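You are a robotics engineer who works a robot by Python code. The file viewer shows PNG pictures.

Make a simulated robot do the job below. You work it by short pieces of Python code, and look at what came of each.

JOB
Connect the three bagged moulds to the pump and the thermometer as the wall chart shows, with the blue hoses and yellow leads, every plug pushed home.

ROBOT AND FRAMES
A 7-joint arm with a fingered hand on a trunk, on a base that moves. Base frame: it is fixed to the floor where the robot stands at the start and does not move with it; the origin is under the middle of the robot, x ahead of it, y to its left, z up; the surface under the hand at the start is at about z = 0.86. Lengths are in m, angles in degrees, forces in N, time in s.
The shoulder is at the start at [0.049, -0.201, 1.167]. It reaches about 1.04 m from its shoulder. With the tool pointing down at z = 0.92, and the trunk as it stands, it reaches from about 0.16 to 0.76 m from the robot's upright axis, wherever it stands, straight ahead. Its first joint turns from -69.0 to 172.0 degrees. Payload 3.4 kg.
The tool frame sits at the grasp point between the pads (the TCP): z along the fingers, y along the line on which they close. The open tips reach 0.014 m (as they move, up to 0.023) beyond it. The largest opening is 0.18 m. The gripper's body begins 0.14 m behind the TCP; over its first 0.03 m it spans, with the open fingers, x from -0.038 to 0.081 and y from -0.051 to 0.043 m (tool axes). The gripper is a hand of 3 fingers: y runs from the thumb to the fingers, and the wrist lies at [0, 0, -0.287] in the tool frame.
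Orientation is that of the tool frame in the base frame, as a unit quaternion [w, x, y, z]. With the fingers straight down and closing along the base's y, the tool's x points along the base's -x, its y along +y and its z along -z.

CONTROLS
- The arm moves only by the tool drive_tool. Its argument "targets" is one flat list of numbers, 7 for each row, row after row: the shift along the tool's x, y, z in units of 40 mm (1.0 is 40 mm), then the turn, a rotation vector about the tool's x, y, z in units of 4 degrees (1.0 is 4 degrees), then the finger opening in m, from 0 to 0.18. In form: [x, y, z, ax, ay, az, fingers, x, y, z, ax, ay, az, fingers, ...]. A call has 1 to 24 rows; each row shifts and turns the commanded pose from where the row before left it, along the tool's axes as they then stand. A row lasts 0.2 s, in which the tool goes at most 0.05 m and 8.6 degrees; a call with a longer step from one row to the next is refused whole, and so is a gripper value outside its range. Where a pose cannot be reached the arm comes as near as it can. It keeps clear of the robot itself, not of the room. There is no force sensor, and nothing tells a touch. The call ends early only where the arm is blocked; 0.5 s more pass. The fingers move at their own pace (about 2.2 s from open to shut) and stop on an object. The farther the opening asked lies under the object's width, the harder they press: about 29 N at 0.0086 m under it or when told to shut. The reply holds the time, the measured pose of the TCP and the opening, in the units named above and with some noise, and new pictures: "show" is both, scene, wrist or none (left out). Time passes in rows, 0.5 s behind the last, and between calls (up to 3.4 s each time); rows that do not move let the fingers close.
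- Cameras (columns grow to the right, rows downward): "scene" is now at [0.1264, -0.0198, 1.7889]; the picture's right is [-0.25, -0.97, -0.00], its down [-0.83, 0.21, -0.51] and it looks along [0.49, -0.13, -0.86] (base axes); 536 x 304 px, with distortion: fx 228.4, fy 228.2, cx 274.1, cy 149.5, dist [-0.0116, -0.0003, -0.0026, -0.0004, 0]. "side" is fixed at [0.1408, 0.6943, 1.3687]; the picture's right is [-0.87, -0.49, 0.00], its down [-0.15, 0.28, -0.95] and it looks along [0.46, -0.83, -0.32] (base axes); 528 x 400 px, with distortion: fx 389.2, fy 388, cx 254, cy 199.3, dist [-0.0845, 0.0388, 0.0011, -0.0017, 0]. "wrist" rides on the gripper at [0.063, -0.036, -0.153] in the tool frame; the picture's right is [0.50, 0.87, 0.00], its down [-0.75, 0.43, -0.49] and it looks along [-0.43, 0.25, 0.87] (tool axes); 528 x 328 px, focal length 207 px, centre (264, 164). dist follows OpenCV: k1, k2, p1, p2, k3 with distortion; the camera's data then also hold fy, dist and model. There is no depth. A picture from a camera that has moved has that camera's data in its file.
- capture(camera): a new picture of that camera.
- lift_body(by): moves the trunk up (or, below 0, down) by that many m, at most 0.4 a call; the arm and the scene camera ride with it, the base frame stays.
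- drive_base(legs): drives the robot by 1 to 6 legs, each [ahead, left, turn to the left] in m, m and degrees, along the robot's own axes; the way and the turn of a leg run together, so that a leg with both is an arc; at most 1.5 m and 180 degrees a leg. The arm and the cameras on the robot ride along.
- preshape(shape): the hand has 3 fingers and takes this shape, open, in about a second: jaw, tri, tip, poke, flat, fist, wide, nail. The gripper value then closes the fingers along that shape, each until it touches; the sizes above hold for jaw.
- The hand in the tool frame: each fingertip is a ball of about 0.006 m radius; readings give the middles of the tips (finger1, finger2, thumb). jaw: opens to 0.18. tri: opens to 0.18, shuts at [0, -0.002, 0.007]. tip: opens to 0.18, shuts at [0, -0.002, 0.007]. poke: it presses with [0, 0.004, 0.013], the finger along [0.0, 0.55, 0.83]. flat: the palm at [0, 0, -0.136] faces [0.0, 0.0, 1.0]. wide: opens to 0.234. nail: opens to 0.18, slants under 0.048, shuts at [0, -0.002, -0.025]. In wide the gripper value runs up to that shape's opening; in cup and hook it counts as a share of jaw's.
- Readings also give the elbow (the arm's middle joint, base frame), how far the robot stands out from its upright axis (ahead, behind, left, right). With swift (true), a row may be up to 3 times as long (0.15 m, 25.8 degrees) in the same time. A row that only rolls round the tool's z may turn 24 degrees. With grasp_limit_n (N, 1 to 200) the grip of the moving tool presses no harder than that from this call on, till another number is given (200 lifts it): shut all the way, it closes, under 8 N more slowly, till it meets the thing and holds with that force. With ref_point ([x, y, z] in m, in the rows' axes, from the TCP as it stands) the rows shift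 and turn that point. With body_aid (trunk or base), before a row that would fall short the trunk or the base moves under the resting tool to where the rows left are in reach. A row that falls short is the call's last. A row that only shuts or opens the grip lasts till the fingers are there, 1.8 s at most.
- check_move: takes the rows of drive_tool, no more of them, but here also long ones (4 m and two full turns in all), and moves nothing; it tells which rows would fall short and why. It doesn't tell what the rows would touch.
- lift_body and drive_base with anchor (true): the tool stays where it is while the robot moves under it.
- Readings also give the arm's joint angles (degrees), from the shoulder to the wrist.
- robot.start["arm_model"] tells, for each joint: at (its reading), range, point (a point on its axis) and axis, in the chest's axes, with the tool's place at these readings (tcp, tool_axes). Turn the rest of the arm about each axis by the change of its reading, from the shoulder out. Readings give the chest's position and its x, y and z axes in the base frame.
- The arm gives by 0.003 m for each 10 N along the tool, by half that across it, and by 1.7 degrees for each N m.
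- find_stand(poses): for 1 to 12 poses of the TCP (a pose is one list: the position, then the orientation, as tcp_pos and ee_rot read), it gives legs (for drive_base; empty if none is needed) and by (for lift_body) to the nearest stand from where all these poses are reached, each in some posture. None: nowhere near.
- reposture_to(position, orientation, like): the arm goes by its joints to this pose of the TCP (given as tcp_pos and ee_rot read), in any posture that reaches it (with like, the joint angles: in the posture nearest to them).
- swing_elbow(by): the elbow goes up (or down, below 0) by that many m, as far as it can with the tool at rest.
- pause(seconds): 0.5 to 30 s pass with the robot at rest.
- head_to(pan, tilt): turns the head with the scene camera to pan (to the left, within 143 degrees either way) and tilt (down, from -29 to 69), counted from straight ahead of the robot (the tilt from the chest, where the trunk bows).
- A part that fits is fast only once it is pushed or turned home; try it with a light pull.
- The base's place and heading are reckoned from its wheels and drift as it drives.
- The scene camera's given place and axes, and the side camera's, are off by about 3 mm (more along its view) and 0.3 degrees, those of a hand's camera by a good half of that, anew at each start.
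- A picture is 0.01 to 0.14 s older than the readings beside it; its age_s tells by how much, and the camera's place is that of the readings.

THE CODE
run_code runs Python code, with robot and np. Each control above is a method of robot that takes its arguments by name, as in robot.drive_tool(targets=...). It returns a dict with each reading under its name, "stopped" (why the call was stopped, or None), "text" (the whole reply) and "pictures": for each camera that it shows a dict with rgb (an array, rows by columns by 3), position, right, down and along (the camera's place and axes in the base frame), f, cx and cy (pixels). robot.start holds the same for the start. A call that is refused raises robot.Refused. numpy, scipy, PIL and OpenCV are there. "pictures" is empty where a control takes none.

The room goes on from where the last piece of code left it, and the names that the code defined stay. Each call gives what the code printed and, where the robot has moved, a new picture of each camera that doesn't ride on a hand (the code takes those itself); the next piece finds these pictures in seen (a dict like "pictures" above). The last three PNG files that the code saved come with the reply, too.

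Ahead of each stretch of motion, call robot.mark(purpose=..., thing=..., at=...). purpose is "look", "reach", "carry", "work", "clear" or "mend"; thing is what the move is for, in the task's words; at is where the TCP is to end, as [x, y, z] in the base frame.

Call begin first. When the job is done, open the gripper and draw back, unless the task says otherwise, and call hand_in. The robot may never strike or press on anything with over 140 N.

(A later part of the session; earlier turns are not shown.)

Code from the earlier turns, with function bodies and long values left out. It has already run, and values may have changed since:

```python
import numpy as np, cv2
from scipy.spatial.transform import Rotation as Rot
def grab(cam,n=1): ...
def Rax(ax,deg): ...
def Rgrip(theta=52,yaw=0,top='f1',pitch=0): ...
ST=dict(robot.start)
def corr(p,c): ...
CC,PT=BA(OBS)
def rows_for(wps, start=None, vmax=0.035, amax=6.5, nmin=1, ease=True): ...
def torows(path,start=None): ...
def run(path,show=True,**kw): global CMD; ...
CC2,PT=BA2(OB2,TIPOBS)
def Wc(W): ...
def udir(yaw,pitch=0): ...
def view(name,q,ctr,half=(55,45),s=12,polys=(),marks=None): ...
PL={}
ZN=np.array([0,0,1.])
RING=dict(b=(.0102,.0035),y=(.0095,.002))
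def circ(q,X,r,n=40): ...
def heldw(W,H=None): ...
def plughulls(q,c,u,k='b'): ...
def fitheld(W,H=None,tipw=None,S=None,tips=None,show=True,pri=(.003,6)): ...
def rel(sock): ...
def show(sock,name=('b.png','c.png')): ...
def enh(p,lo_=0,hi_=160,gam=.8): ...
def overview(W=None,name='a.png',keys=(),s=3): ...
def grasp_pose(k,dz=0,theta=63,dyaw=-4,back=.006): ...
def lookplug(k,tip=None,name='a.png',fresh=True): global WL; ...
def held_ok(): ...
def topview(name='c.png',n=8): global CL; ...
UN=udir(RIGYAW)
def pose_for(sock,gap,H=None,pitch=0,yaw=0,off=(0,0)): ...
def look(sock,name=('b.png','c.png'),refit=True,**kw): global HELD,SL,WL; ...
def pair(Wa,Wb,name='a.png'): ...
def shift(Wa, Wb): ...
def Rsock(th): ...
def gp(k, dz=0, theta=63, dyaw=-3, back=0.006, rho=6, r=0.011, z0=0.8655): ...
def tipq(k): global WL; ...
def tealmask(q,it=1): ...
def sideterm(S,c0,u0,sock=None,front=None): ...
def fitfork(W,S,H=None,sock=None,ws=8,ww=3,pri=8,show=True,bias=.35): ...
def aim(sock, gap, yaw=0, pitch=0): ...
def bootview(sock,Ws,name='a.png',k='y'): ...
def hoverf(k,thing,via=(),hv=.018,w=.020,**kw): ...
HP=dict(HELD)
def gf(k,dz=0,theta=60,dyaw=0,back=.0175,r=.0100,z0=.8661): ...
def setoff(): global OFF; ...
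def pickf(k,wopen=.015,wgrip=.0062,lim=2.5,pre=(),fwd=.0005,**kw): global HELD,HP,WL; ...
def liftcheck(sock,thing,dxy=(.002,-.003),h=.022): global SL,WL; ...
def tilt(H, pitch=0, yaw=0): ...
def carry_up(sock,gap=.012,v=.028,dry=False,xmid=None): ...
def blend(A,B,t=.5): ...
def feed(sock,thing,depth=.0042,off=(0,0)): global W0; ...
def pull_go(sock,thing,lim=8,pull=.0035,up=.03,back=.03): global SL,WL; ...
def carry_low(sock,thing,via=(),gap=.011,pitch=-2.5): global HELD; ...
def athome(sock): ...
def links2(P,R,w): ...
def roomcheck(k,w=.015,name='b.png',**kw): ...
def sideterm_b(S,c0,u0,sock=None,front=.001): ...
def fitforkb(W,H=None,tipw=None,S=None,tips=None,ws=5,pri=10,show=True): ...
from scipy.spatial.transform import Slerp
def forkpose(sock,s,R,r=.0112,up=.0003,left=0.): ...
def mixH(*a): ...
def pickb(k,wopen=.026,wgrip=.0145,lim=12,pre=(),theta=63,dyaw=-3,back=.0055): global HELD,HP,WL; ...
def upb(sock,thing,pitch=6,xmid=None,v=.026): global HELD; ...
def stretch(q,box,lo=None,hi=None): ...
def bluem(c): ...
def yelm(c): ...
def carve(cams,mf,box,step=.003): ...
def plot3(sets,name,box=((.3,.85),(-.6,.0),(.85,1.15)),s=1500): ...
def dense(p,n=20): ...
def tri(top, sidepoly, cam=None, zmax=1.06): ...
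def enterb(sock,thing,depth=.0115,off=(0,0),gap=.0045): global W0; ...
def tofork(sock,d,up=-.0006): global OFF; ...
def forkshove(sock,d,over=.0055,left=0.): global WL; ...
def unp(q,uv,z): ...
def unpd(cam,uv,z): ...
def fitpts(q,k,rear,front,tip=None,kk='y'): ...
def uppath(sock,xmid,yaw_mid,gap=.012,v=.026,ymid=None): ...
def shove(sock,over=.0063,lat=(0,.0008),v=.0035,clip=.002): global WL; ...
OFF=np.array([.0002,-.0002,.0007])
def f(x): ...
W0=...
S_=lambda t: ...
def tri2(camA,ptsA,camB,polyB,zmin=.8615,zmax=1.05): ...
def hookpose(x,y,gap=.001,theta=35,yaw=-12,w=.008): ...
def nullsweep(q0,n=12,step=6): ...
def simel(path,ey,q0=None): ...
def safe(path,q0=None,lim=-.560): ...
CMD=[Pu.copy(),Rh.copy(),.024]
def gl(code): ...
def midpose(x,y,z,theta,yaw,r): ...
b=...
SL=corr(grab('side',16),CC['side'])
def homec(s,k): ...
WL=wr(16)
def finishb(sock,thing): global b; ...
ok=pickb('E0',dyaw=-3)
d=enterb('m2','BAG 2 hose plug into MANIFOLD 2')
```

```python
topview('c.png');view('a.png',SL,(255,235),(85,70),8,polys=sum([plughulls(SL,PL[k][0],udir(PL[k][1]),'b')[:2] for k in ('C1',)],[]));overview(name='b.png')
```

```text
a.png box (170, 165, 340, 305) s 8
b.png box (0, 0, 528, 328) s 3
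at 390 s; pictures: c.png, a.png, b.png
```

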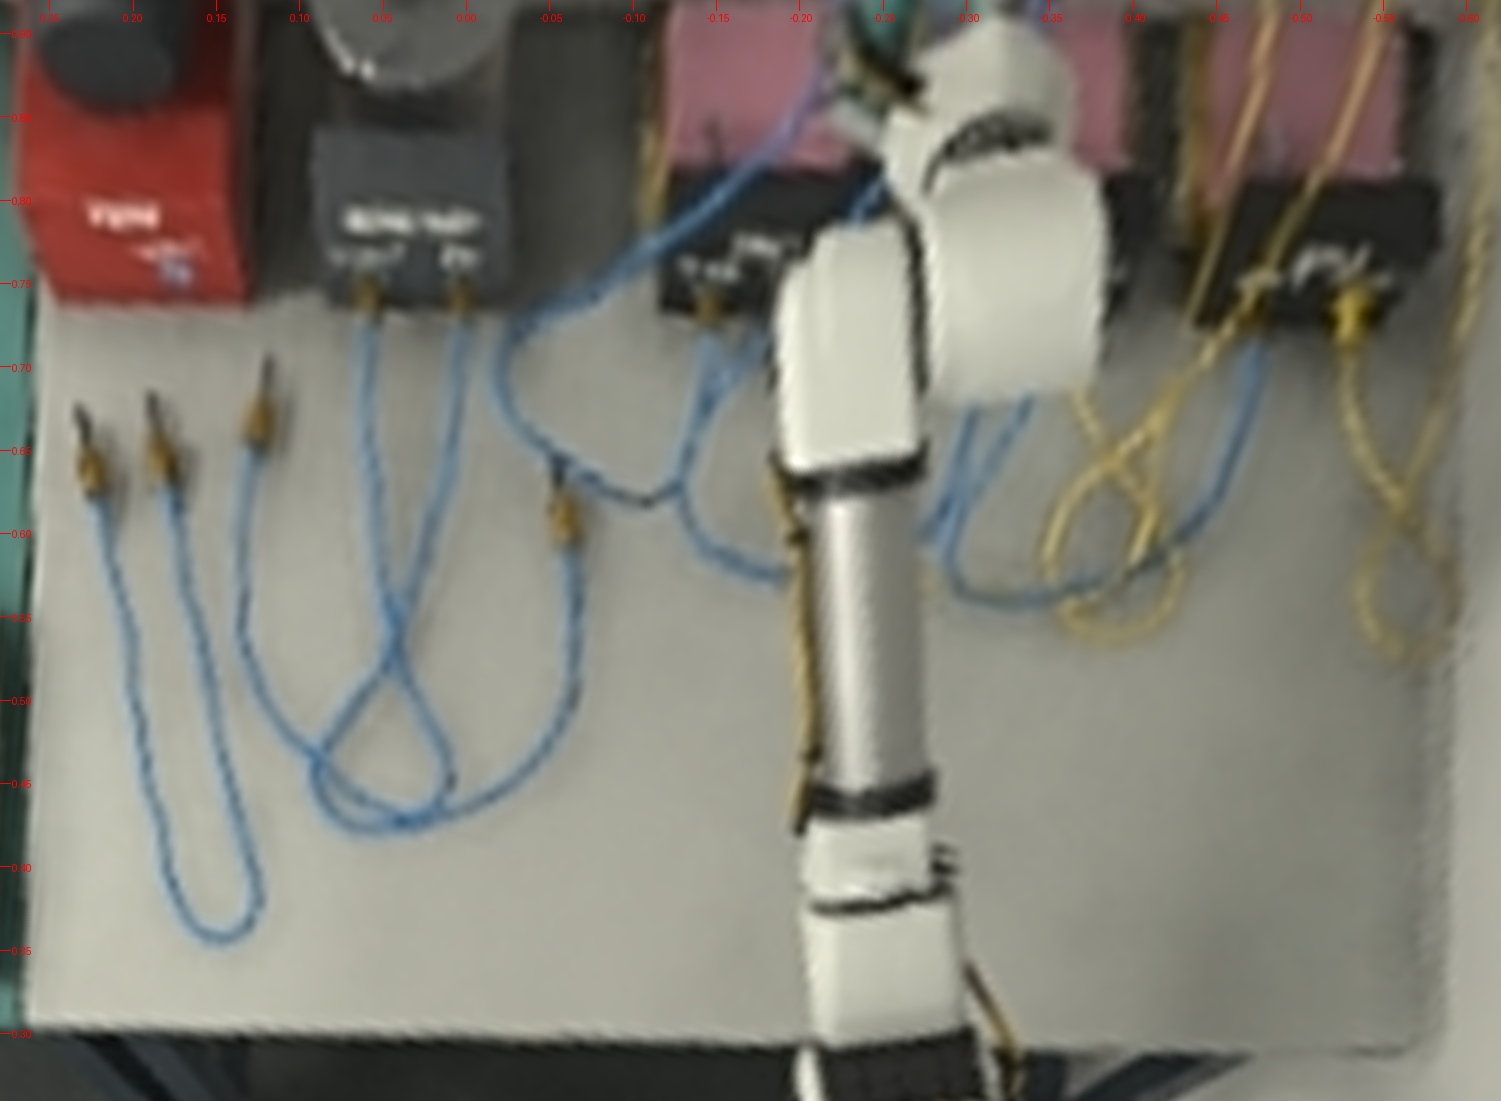

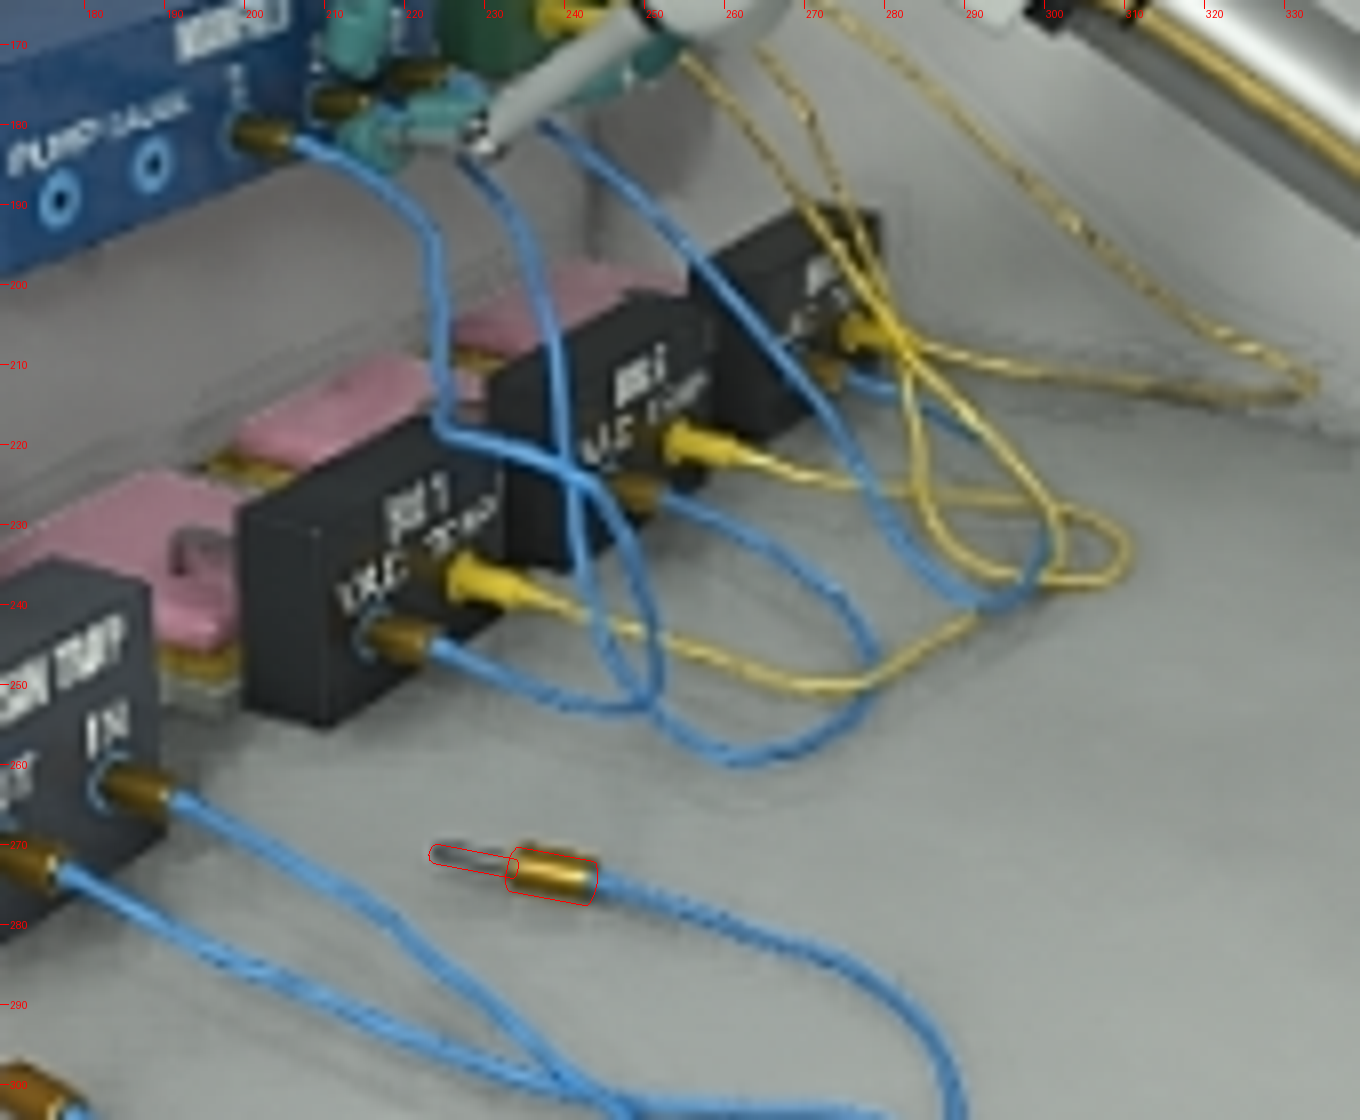

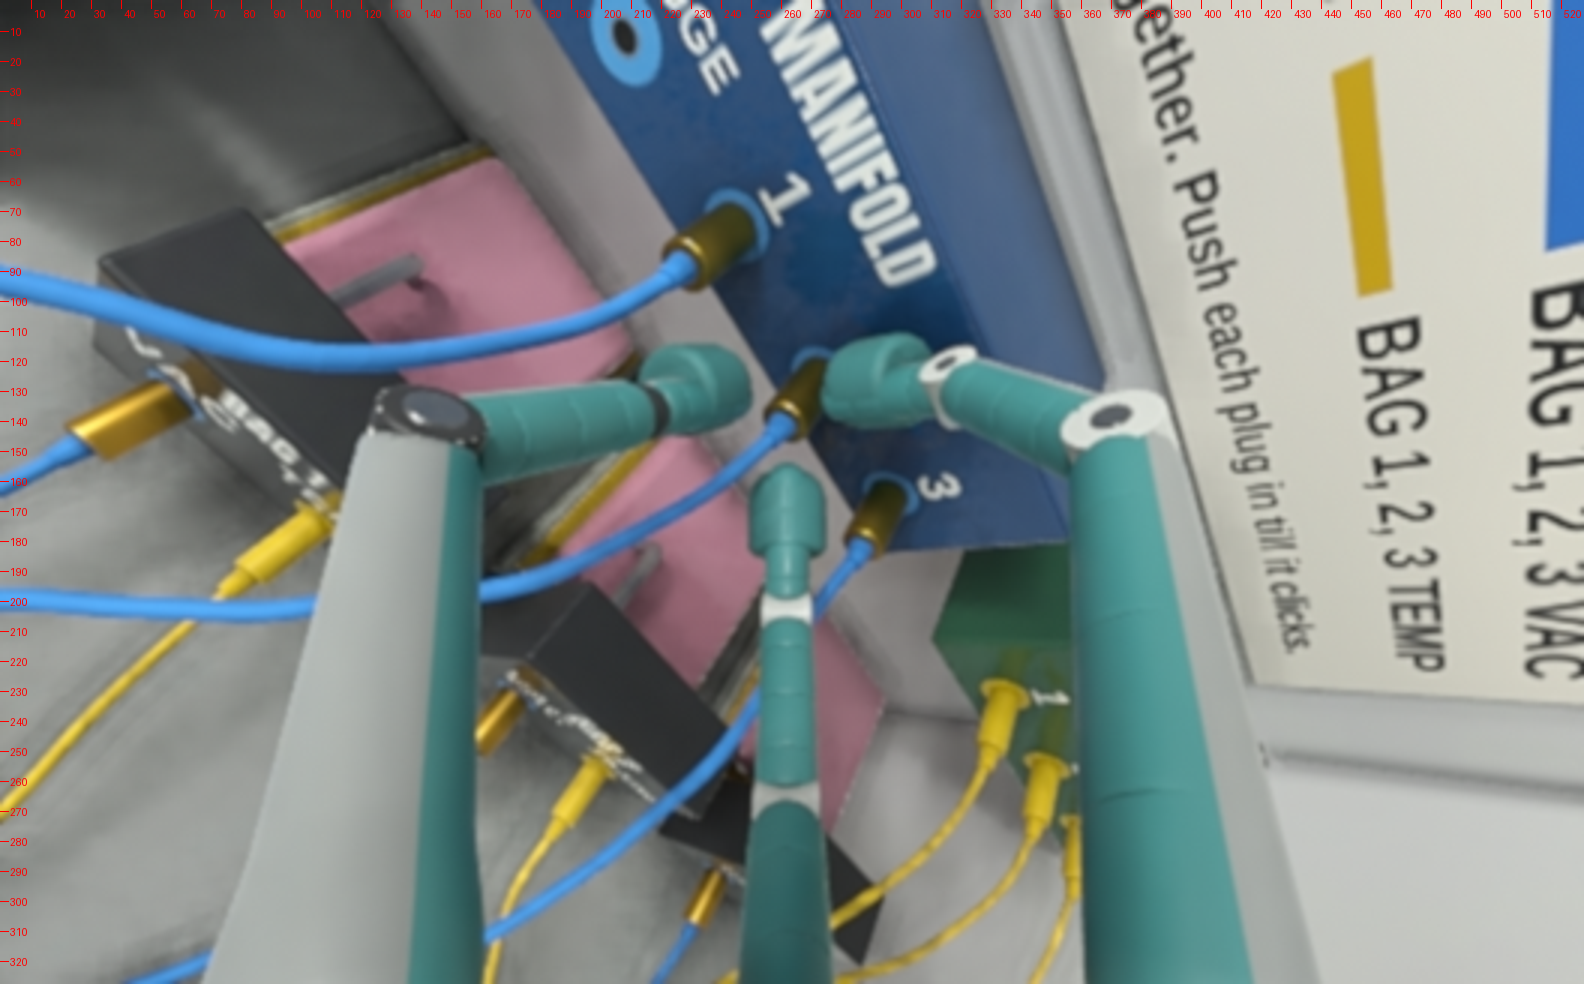

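```python
SL=corr(grab('side',24),CC['side']);view('a.png',SL,(268,312),(34,22),22)
```

```text
a.png box (234, 290, 302, 334) s 22
at 390 s; pictures: a.png
```

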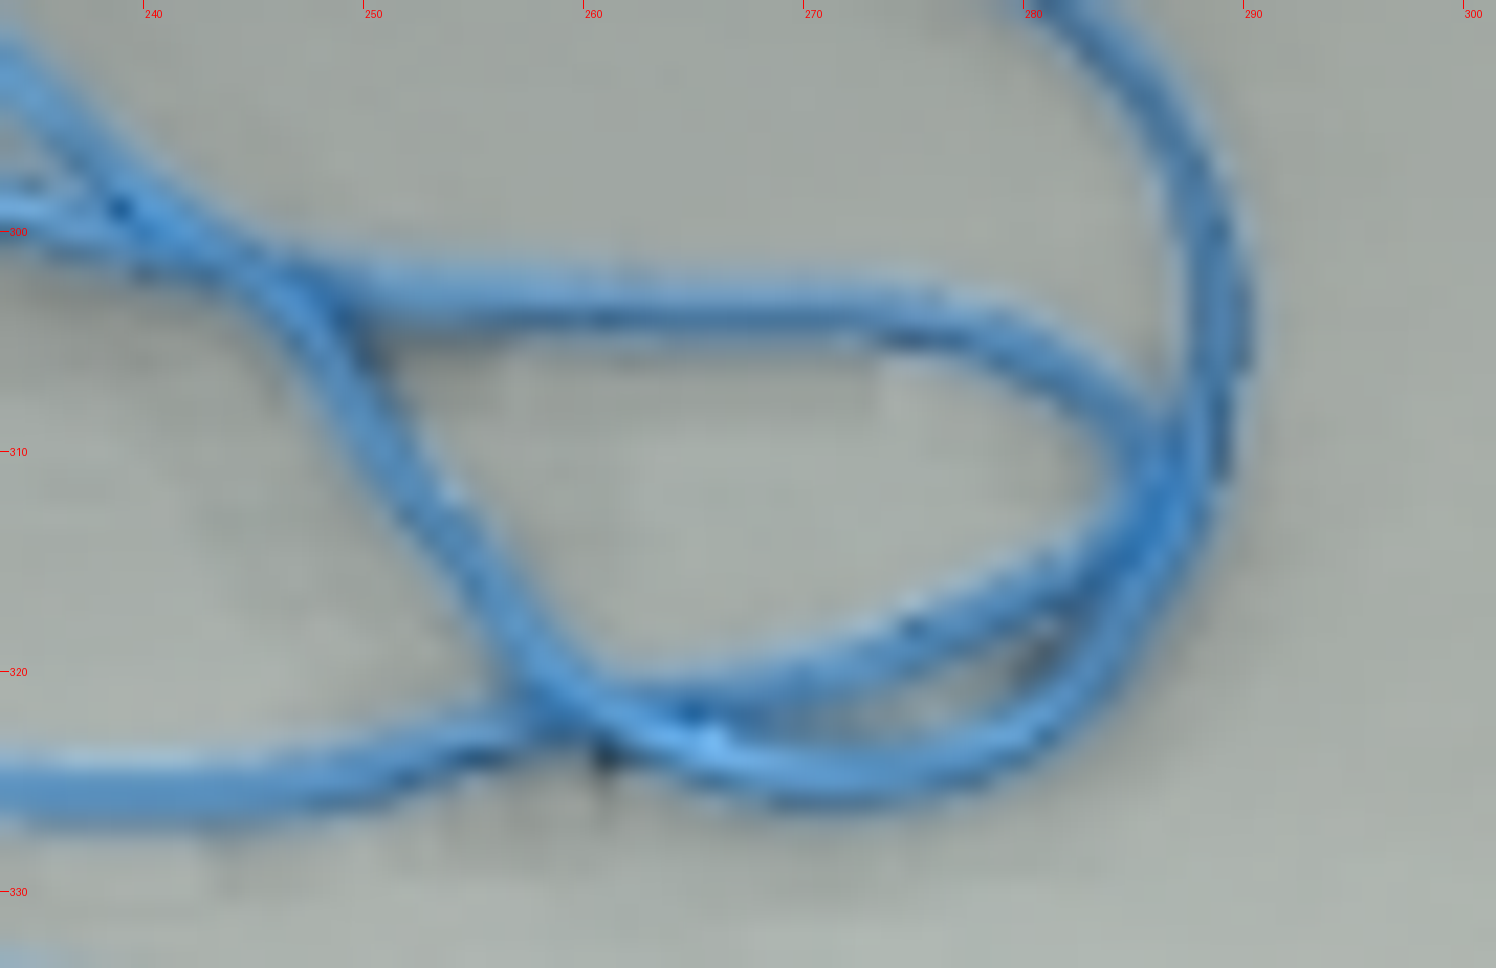

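```python
Pg,Rg=grasp_pose('C1',dz=.016,dyaw=-3);u=udir(PL['C1'][1])
wps=list(b)+[(np.array([.65,-.225,1.08]),Rgrip(61,0),.026),(np.array([.535,-.165,1.03]),Rgrip(62,3),.026),(np.array([.50,-.10,.955]),Rg,.026),(Pg-u*.07+[0,0,.016],Rg,.026,.028),(Pg,Rg,.026,.018)]
path=rows_for(wps)
if safe(path):
    robot.mark(purpose='reach',thing='TRAP IN hose plug for MANIFOLD PUMP',at=grasp_pose('C1')[0].tolist());run(path);lookplug('C1');setoff();roomcheck('C1',w=.026,theta=63,dyaw=-3,back=.0055,r=.0151,z0=.8685)
    SL=corr(grab('side',8),CC['side']);view('c.png',SL,(255,235),(85,70),7)
```

```text
pred {'low': 0.097, 'ymin': -0.181, 'elbow': array([-0.02, -0.11,  1.  ]), 'q': array([-11., -12., -17., 104., -28., -35.,  74.])} min y -0.293 low 0.097
t 394.5 stop None tcp [0.5969, -0.0601, 0.8904] err mm [ 0.3 -0.4 -0.3] deg [-0.2  0.   0. ] w 0.0237 
   q [-9.5, -7.1, -21.0, 103.3, -30.4, -36.0, 82.6] elb [-0.0136, -0.1398, 0.9902] tips [[0.0164, 0.0092, 0.0077], [-0.0158, 0.0094, 0.0068], [-0.0002, -0.0194, 0.0085]]
C1 (array([ 0.6061, -0.0587,  0.8671]), np.float64(9.328278135922863)) moved mm [ 0.8 -0.7  0. ]
a.png box (196, 97, 306, 181) s 11
OFF [0.3906 0.3526 0.4395]
thumb least room 18.5 mm at link point 4 [ 0.578 -0.035  0.87 ]
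f2 least room 18.8 mm at link point 3 [ 0.591 -0.087  0.867]
b.png box (100, 80, 360, 300) s 5
c.png box (170, 165, 340, 305) s 7
at 395 s; pictures: scene, side, a.png, b.png, c.png
```

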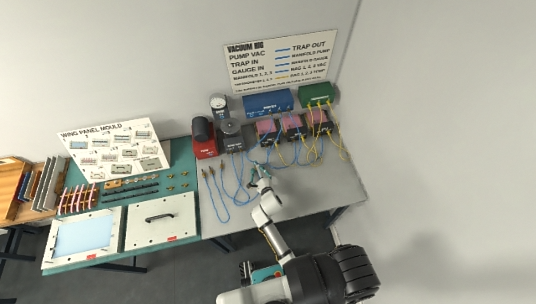

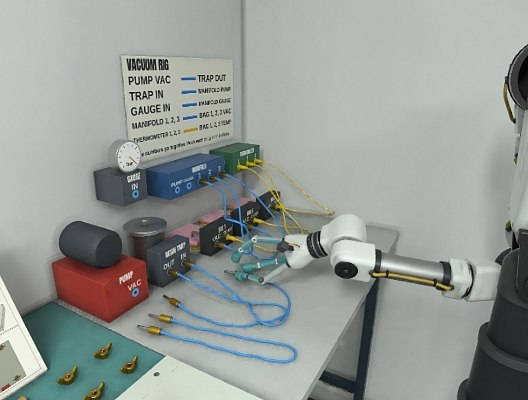

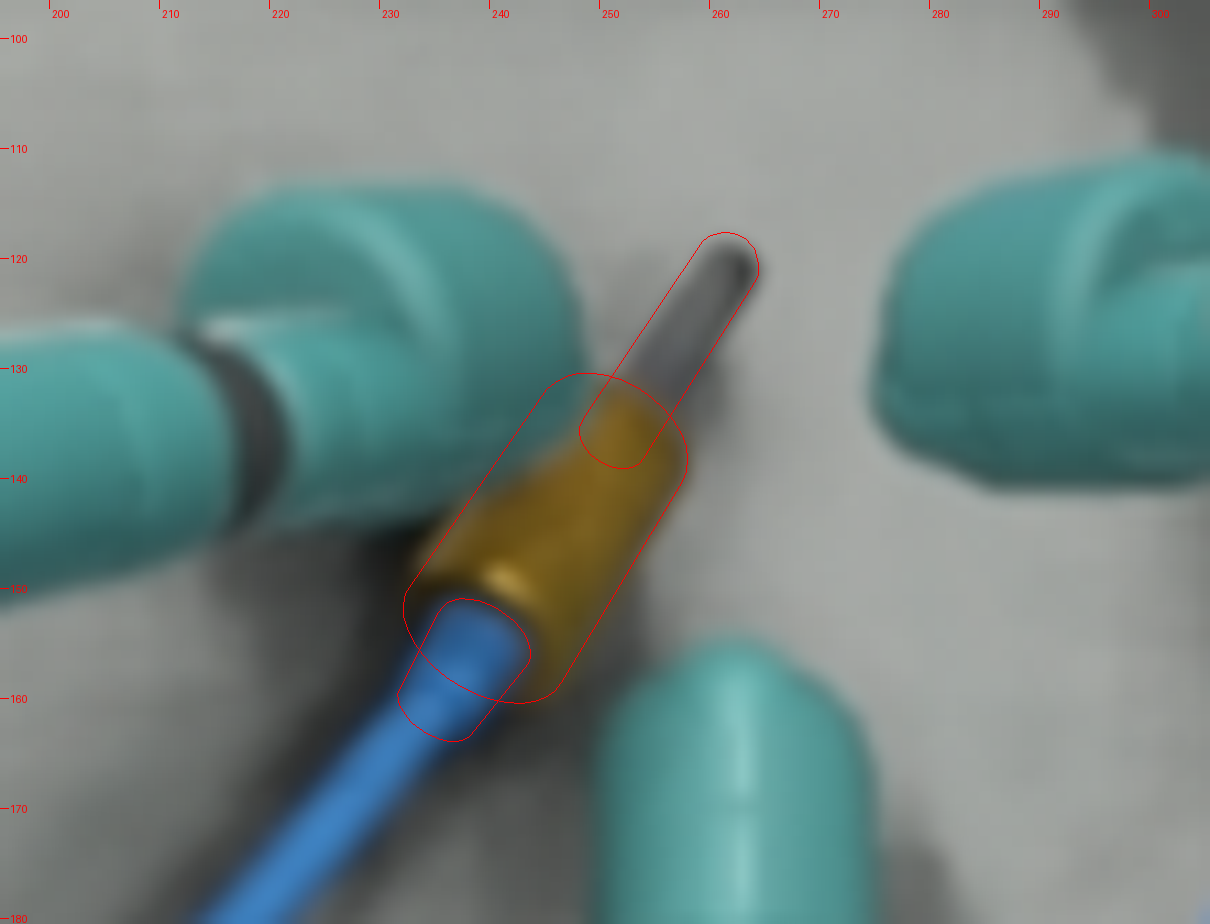

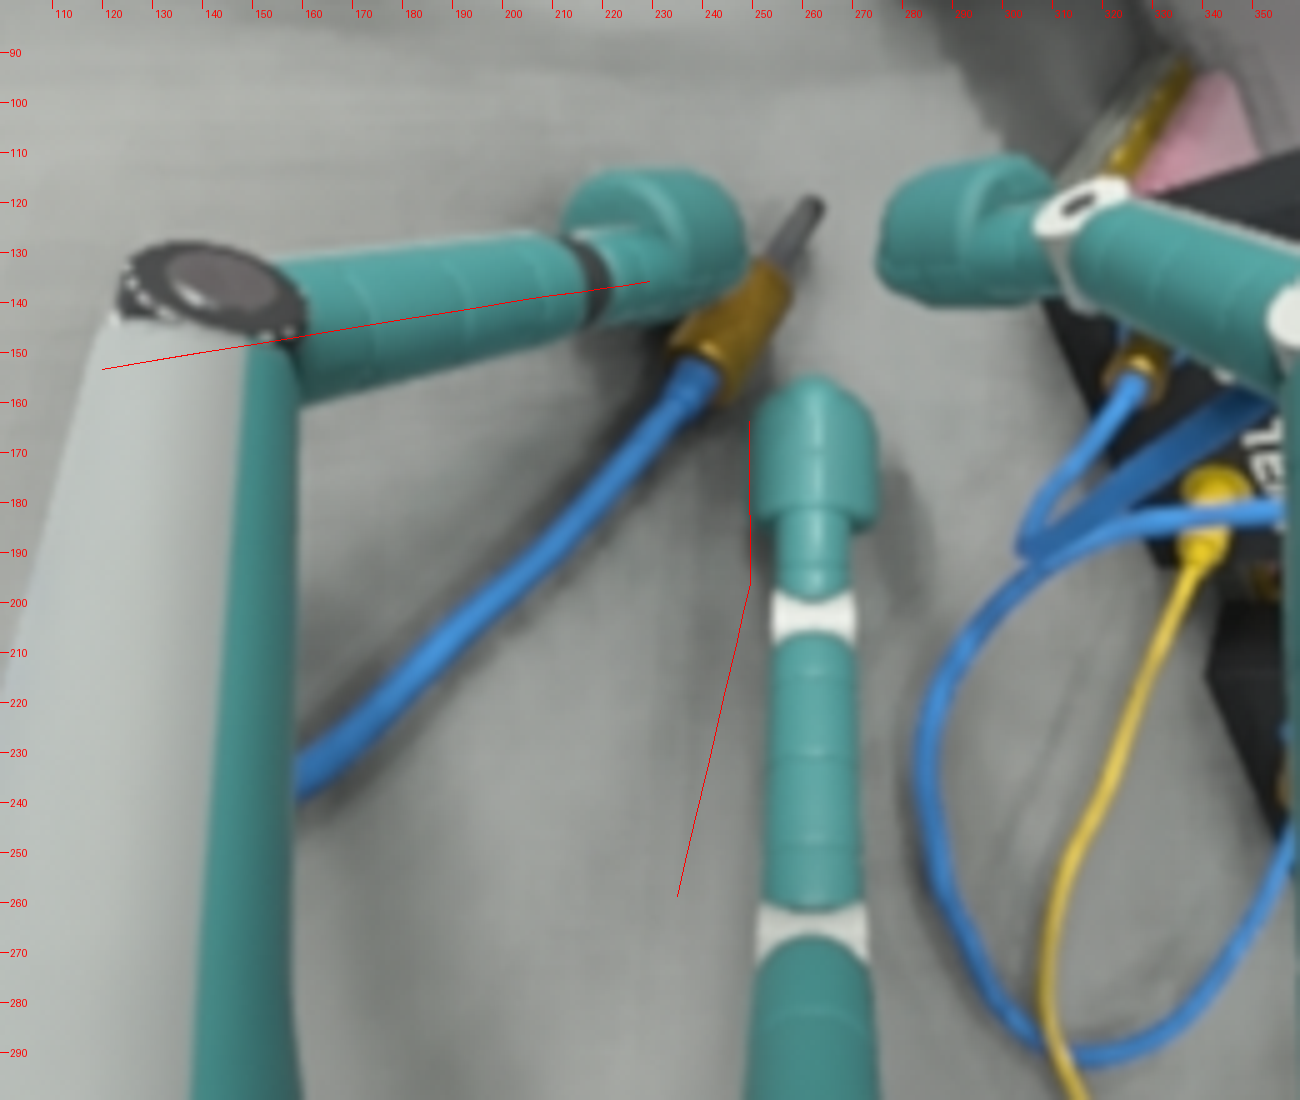

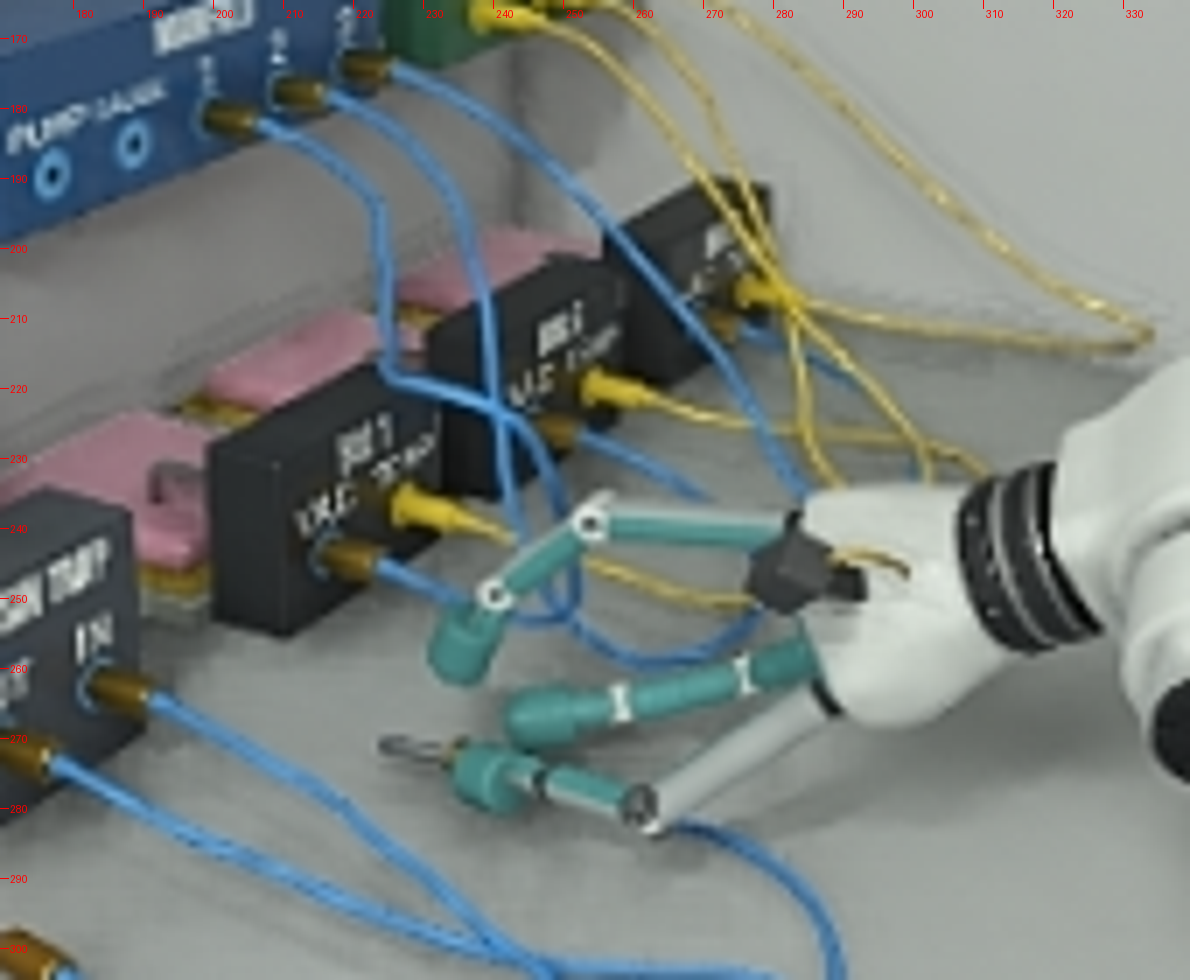

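```python
ok=pickb('C1',dyaw=-3);print(ok)
def viapath(sock,pts,gap=.012,v=.026,yaws=None,n=None):
    # smooth spline through TCP points to the pre-insert pose
    from scipy.interpolate import CubicSpline
    Pp,Rp=pose_for(sock,gap);Pp=Pp-OFF*[0,.7,.7];P0,R0,w=CMD;P0=P0+[0,0,.014];Pa=Pp-UN*.022+ZN*.001
    X=np.array([P0]+[np.array(p,float) for p in pts]+[Pa]);s=np.r_[0,np.cumsum(np.linalg.norm(np.diff(X,axis=0),axis=1))];cs=CubicSpline(s,X,bc_type=('natural',(1,UN)))
    sl=Slerp([0,1],Rot.from_matrix([R0,Rp]));T=np.linspace(0,1,21)[1:]
    wps=[(cs(t*s[-1]),Rax('z',(yaws or 0)*np.sin(np.pi*t))@sl([min(1,t*1.05)]).as_matrix()[0],w,v) for t in T]+[(Pp,Rp,w,.011)]
    return rows_for(wps,start=[P0,R0,w])
HELD=tilt(HP,pitch=5)
lift=rows_for([(CMD[0]+[0,0,.014],CMD[1],CMD[2],.006)]);path=viapath('mP',[(.53,-.076,.91),(.503,-.088,.975),(.535,-.092,1.05),(.62,-.092,1.07)],yaws=4)
print(len(path),[np.round(p[0],3).tolist() for p in path[::2]]);safe(lift+path);print(robot.check_move(targets=torows((lift+path)[:24]))['text'][:300])
```

```text
t 395.8 stop None tcp [0.5968, -0.0612, 0.8773] err mm [-0.7 -0.9  0.5] deg [0.1 0.1 0.1] w 0.0235 
   q [-9.3, -6.4, -20.6, 101.6, -29.3, -34.0, 82.4] elb [-0.0131, -0.148, 0.9863] tips [[0.0164, 0.0092, 0.0077], [-0.0161, 0.0098, 0.0064], [0.0012, -0.0194, 0.0066]]
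t 396.7 stop None tcp [0.5963, -0.0611, 0.8752] err mm [-1.2 -0.8 -0.6] deg [0.1 0.1 0.1] w 0.0188 
   q [-9.4, -6.4, -20.5, 101.4, -29.3, -33.7, 82.5] elb [-0.0145, -0.1492, 0.9891] tips [[0.0047, 0.0032, 0.0036], [-0.0102, 0.008, 0.006], [-0.0003, -0.0124, 0.006]]
C1 (array([ 0.6053, -0.0609,  0.8671]), np.float64(11.062633129215033)) moved mm [-0.8 -2.2  0. ]
a.png box (209, 95, 319, 179) s 11
rings {'mP': (-0.0, -0.0, 1.0)}
fit-cmd mm [-0.6 -0.5 -0. ] deg [0.04 0.05 0.06]
along [-2.5 -6.1 -5. ] left [  0.8 -10.5  12.1] z [879.2 868.7 867.3]
a.png box (225, 100, 305, 170) s 12
held c [-3.9 -1.  11.4] [0.433 0.156 0.888]
True
20 [[0.585, -0.063, 0.891], [0.537, -0.074, 0.905], [0.508, -0.084, 0.946], [0.505, -0.09, 0.996], [0.527, -0.092, 1.042], [0.572, -0.092, 1.066], [0.623, -0.092, 1.07], [0.674, -0.09, 1.066], [0.726, -0.089, 1.062], [0.755, -0.09, 1.06]]
pred {'low': 0.277, 'ymin': -0.181, 'elbow': array([ 0.2 , -0.11,  1.04]), 'q': array([ 25., -12., -18.,  93., -27., -66.,  84.])} min y -0.245 low 0.073
every row is in reach
fingertips at the last pose, as now bent (base frame): [[0.767, -0.091, 1.063], [0.762, -0.103, 1.053], [0.763, -0.079, 1.051]]
at 397 s; pictures: scene, side, a.png
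```

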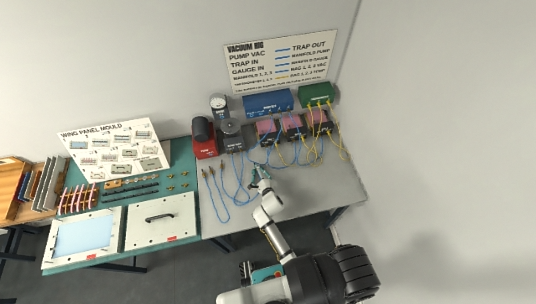

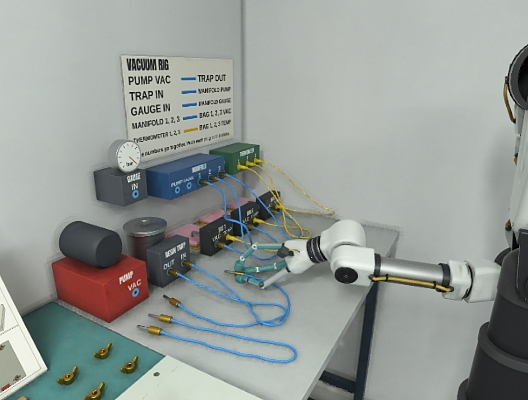

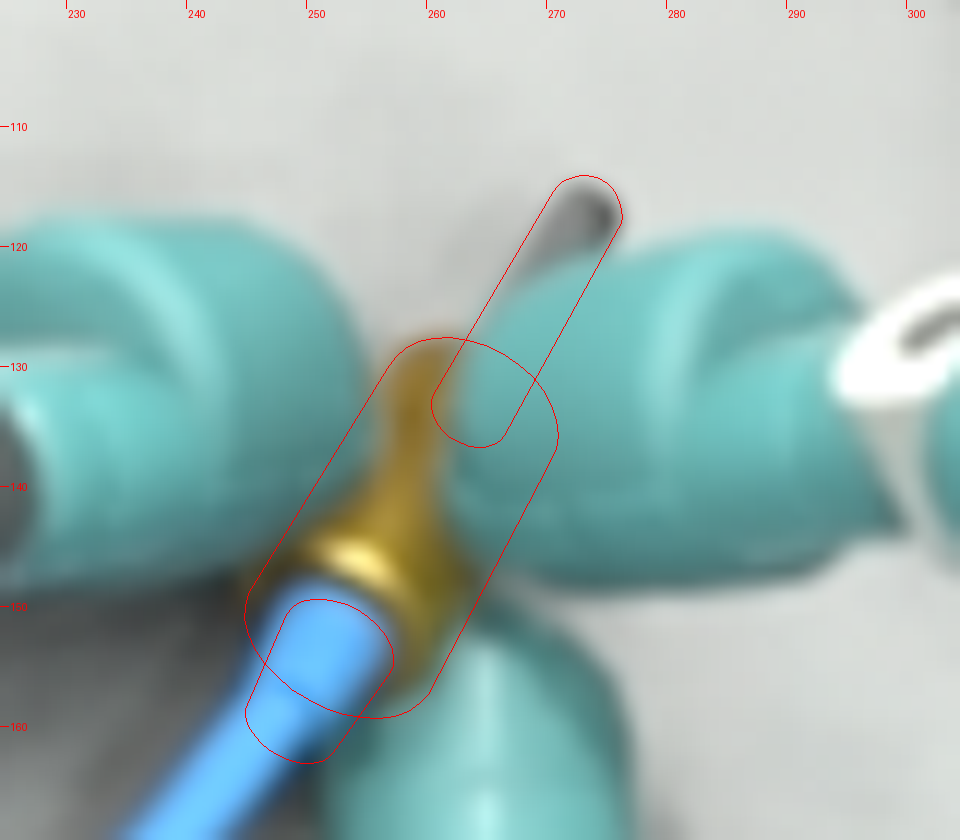

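```python
robot.mark(purpose='carry',thing='TRAP IN hose plug to MANIFOLD PUMP',at=path[-1][0].tolist())
run(lift,show=False)
if held_ok():
    run(path);look('mP',pri=(.003,5.));view('a.png',enh(Wc(WL),0,170),(277,121),(18,15),26)
else: print('lost',ST['fingertips'])
```

```text
t 402.6 stop None tcp [0.7603, -0.091, 1.0603] err mm [-0.  -1.1  0.2] deg [-0.2  0.   0. ] w 0.0178 
   q [25.0, -8.9, -20.9, 93.6, -25.4, -67.7, 87.0] elb [0.2075, -0.1297, 1.0404] tips [[0.0067, 0.0025, 0.0045], [-0.0112, 0.0059, 0.0057], [-0.0003, -0.0124, 0.006]]
rings {'mP': (0.1, 0.1, 1.01)}
fit-cmd mm [ 0.1 -0.9  0.8] deg [-0.11 -0.03  0.03]
held dx mm [ 1.4  1.3 -1.2] yaw,pitch [-2.1  3.9] tipdist [12.6 10.7 10.6] tool c [-2.3 -1.7 12.3] u [0.53  0.256 0.809]
tip-socket mm: along -10.6 left -1.4 up 2.2 | yaw -2.1 pitch 4.0
b.png box (228, 98, 308, 168) s 14
c.png box (158, 171, 214, 207) s 20
a.png box (259, 106, 295, 136) s 26
at 403 s; pictures: scene, side, b.png, c.png, a.png
```

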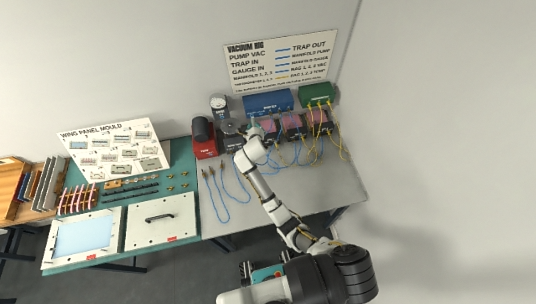

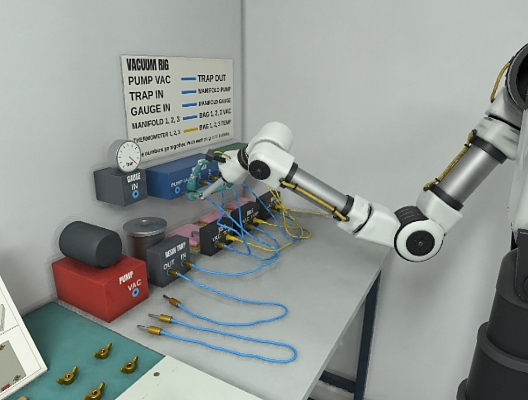

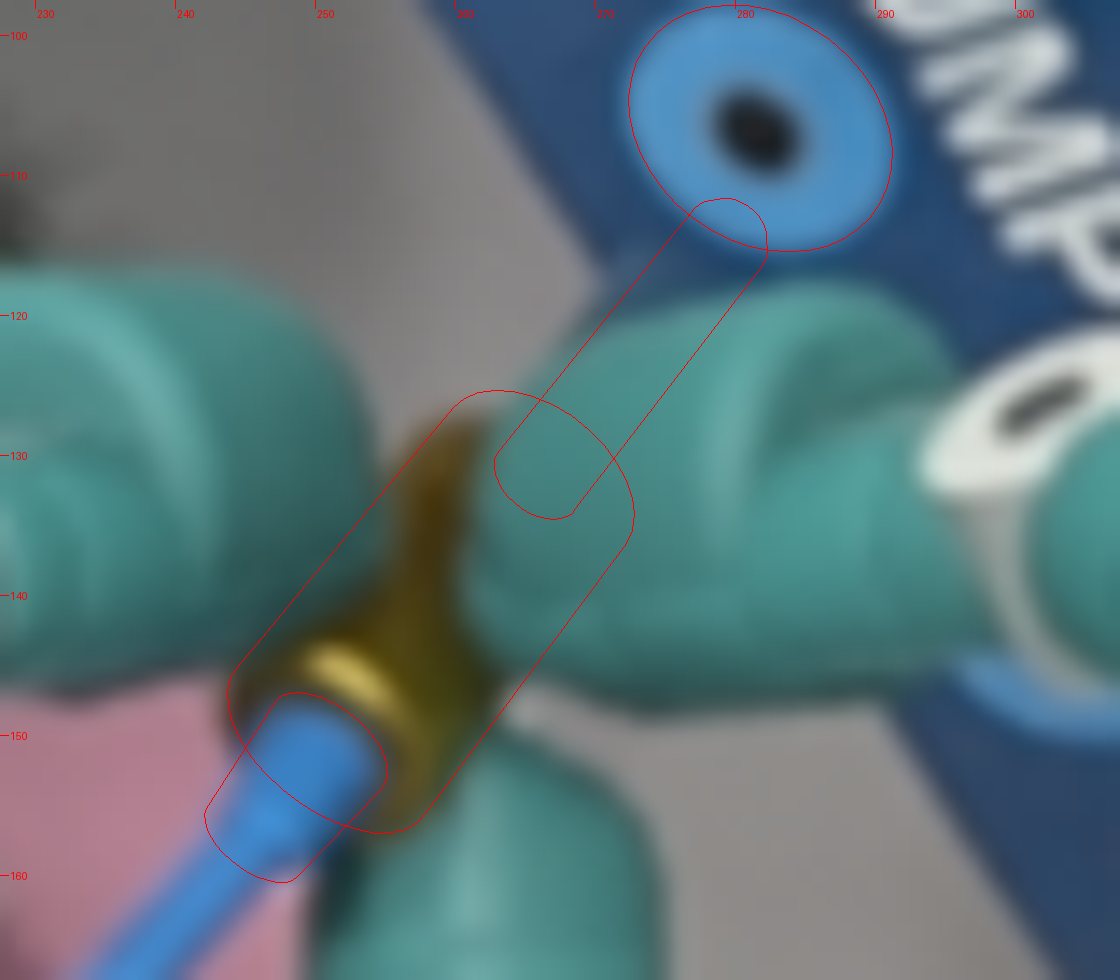

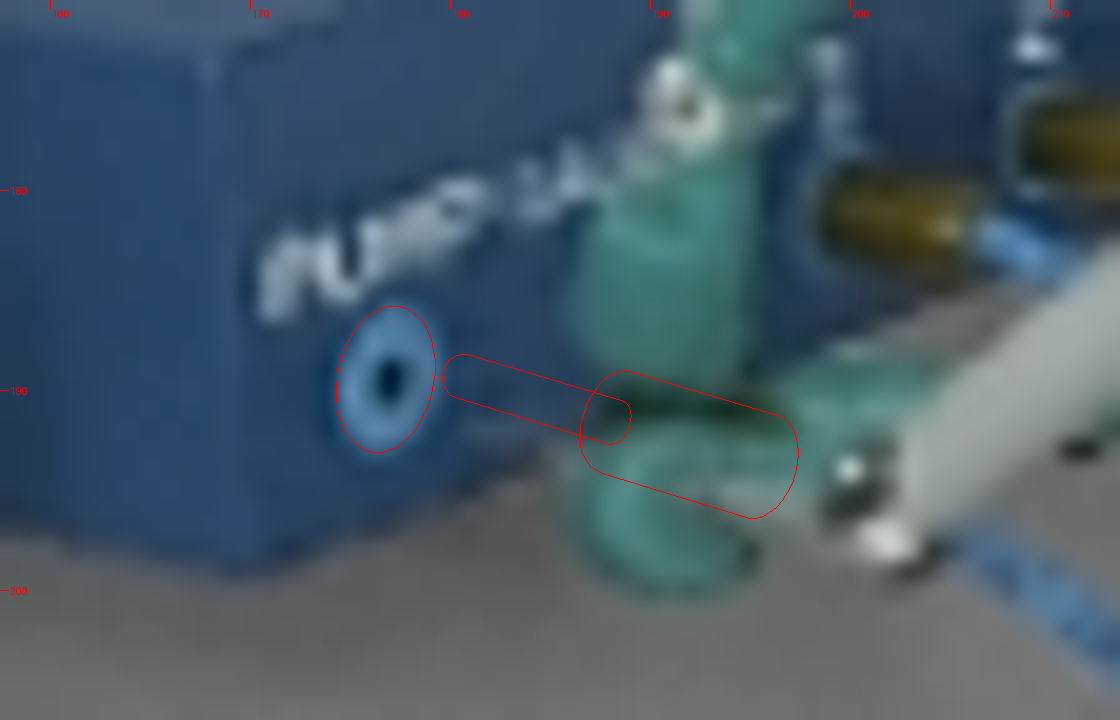

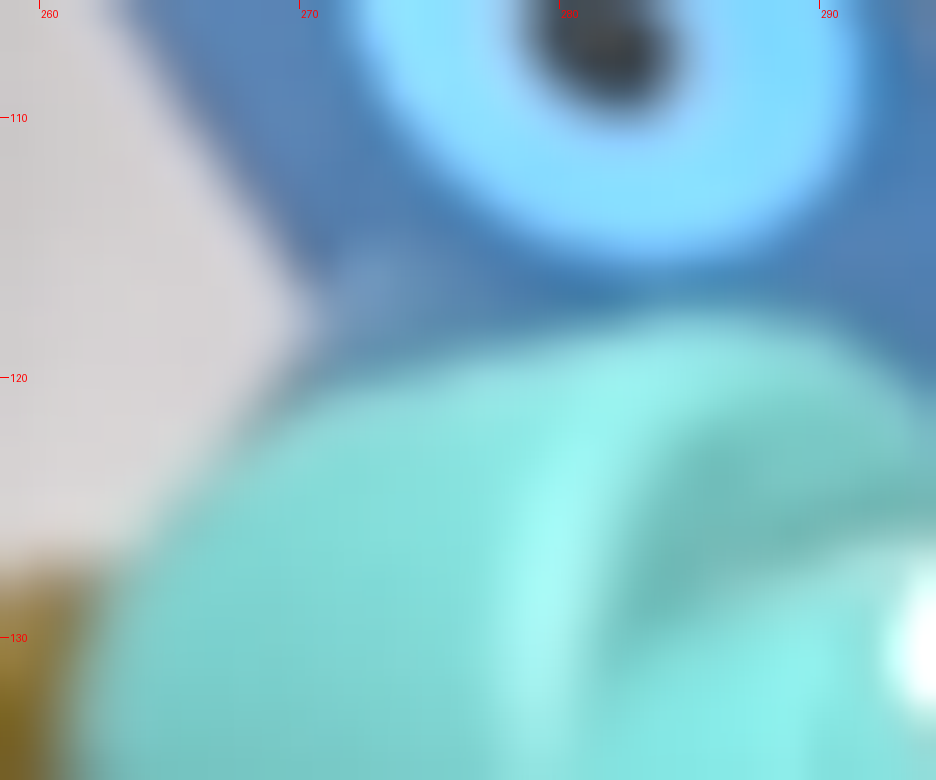

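```python
HELD=tilt(HP,pitch=1);HELD=fitheld(WL,tipw=(274.0,117.3),pri=(.002,2.5));show('mP')
q=Wc(WL);view('a.png',enh(q,30,130),(274,119),(14,12),34,polys=plughulls(q,*heldw(WL),'b')[1:2]);view('c.png',enh(SL,20,130),(184,191),(14,9),40,polys=plughulls(SL,*heldw(WL),'b')[:2]+[circ(SL,PT['mP'],RING['b'][0])])
```

```text
held dx mm [ 1.1  1.2 -1.4] yaw,pitch [-3.   0.6] tipdist [14.1 10.8 10.7] tool c [-3.8 -2.4 12.7] u [0.429 0.213 0.877]
tip-socket mm: along -11.1 left -2.1 up -4.8 | yaw -2.9 pitch -3.4
b.png box (228, 98, 308, 168) s 14
c.png box (158, 171, 214, 207) s 20
a.png box (260, 107, 288, 131) s 34
c.png box (170, 182, 198, 200) s 40
at 403 s; pictures: b.png, a.png, c.png
```

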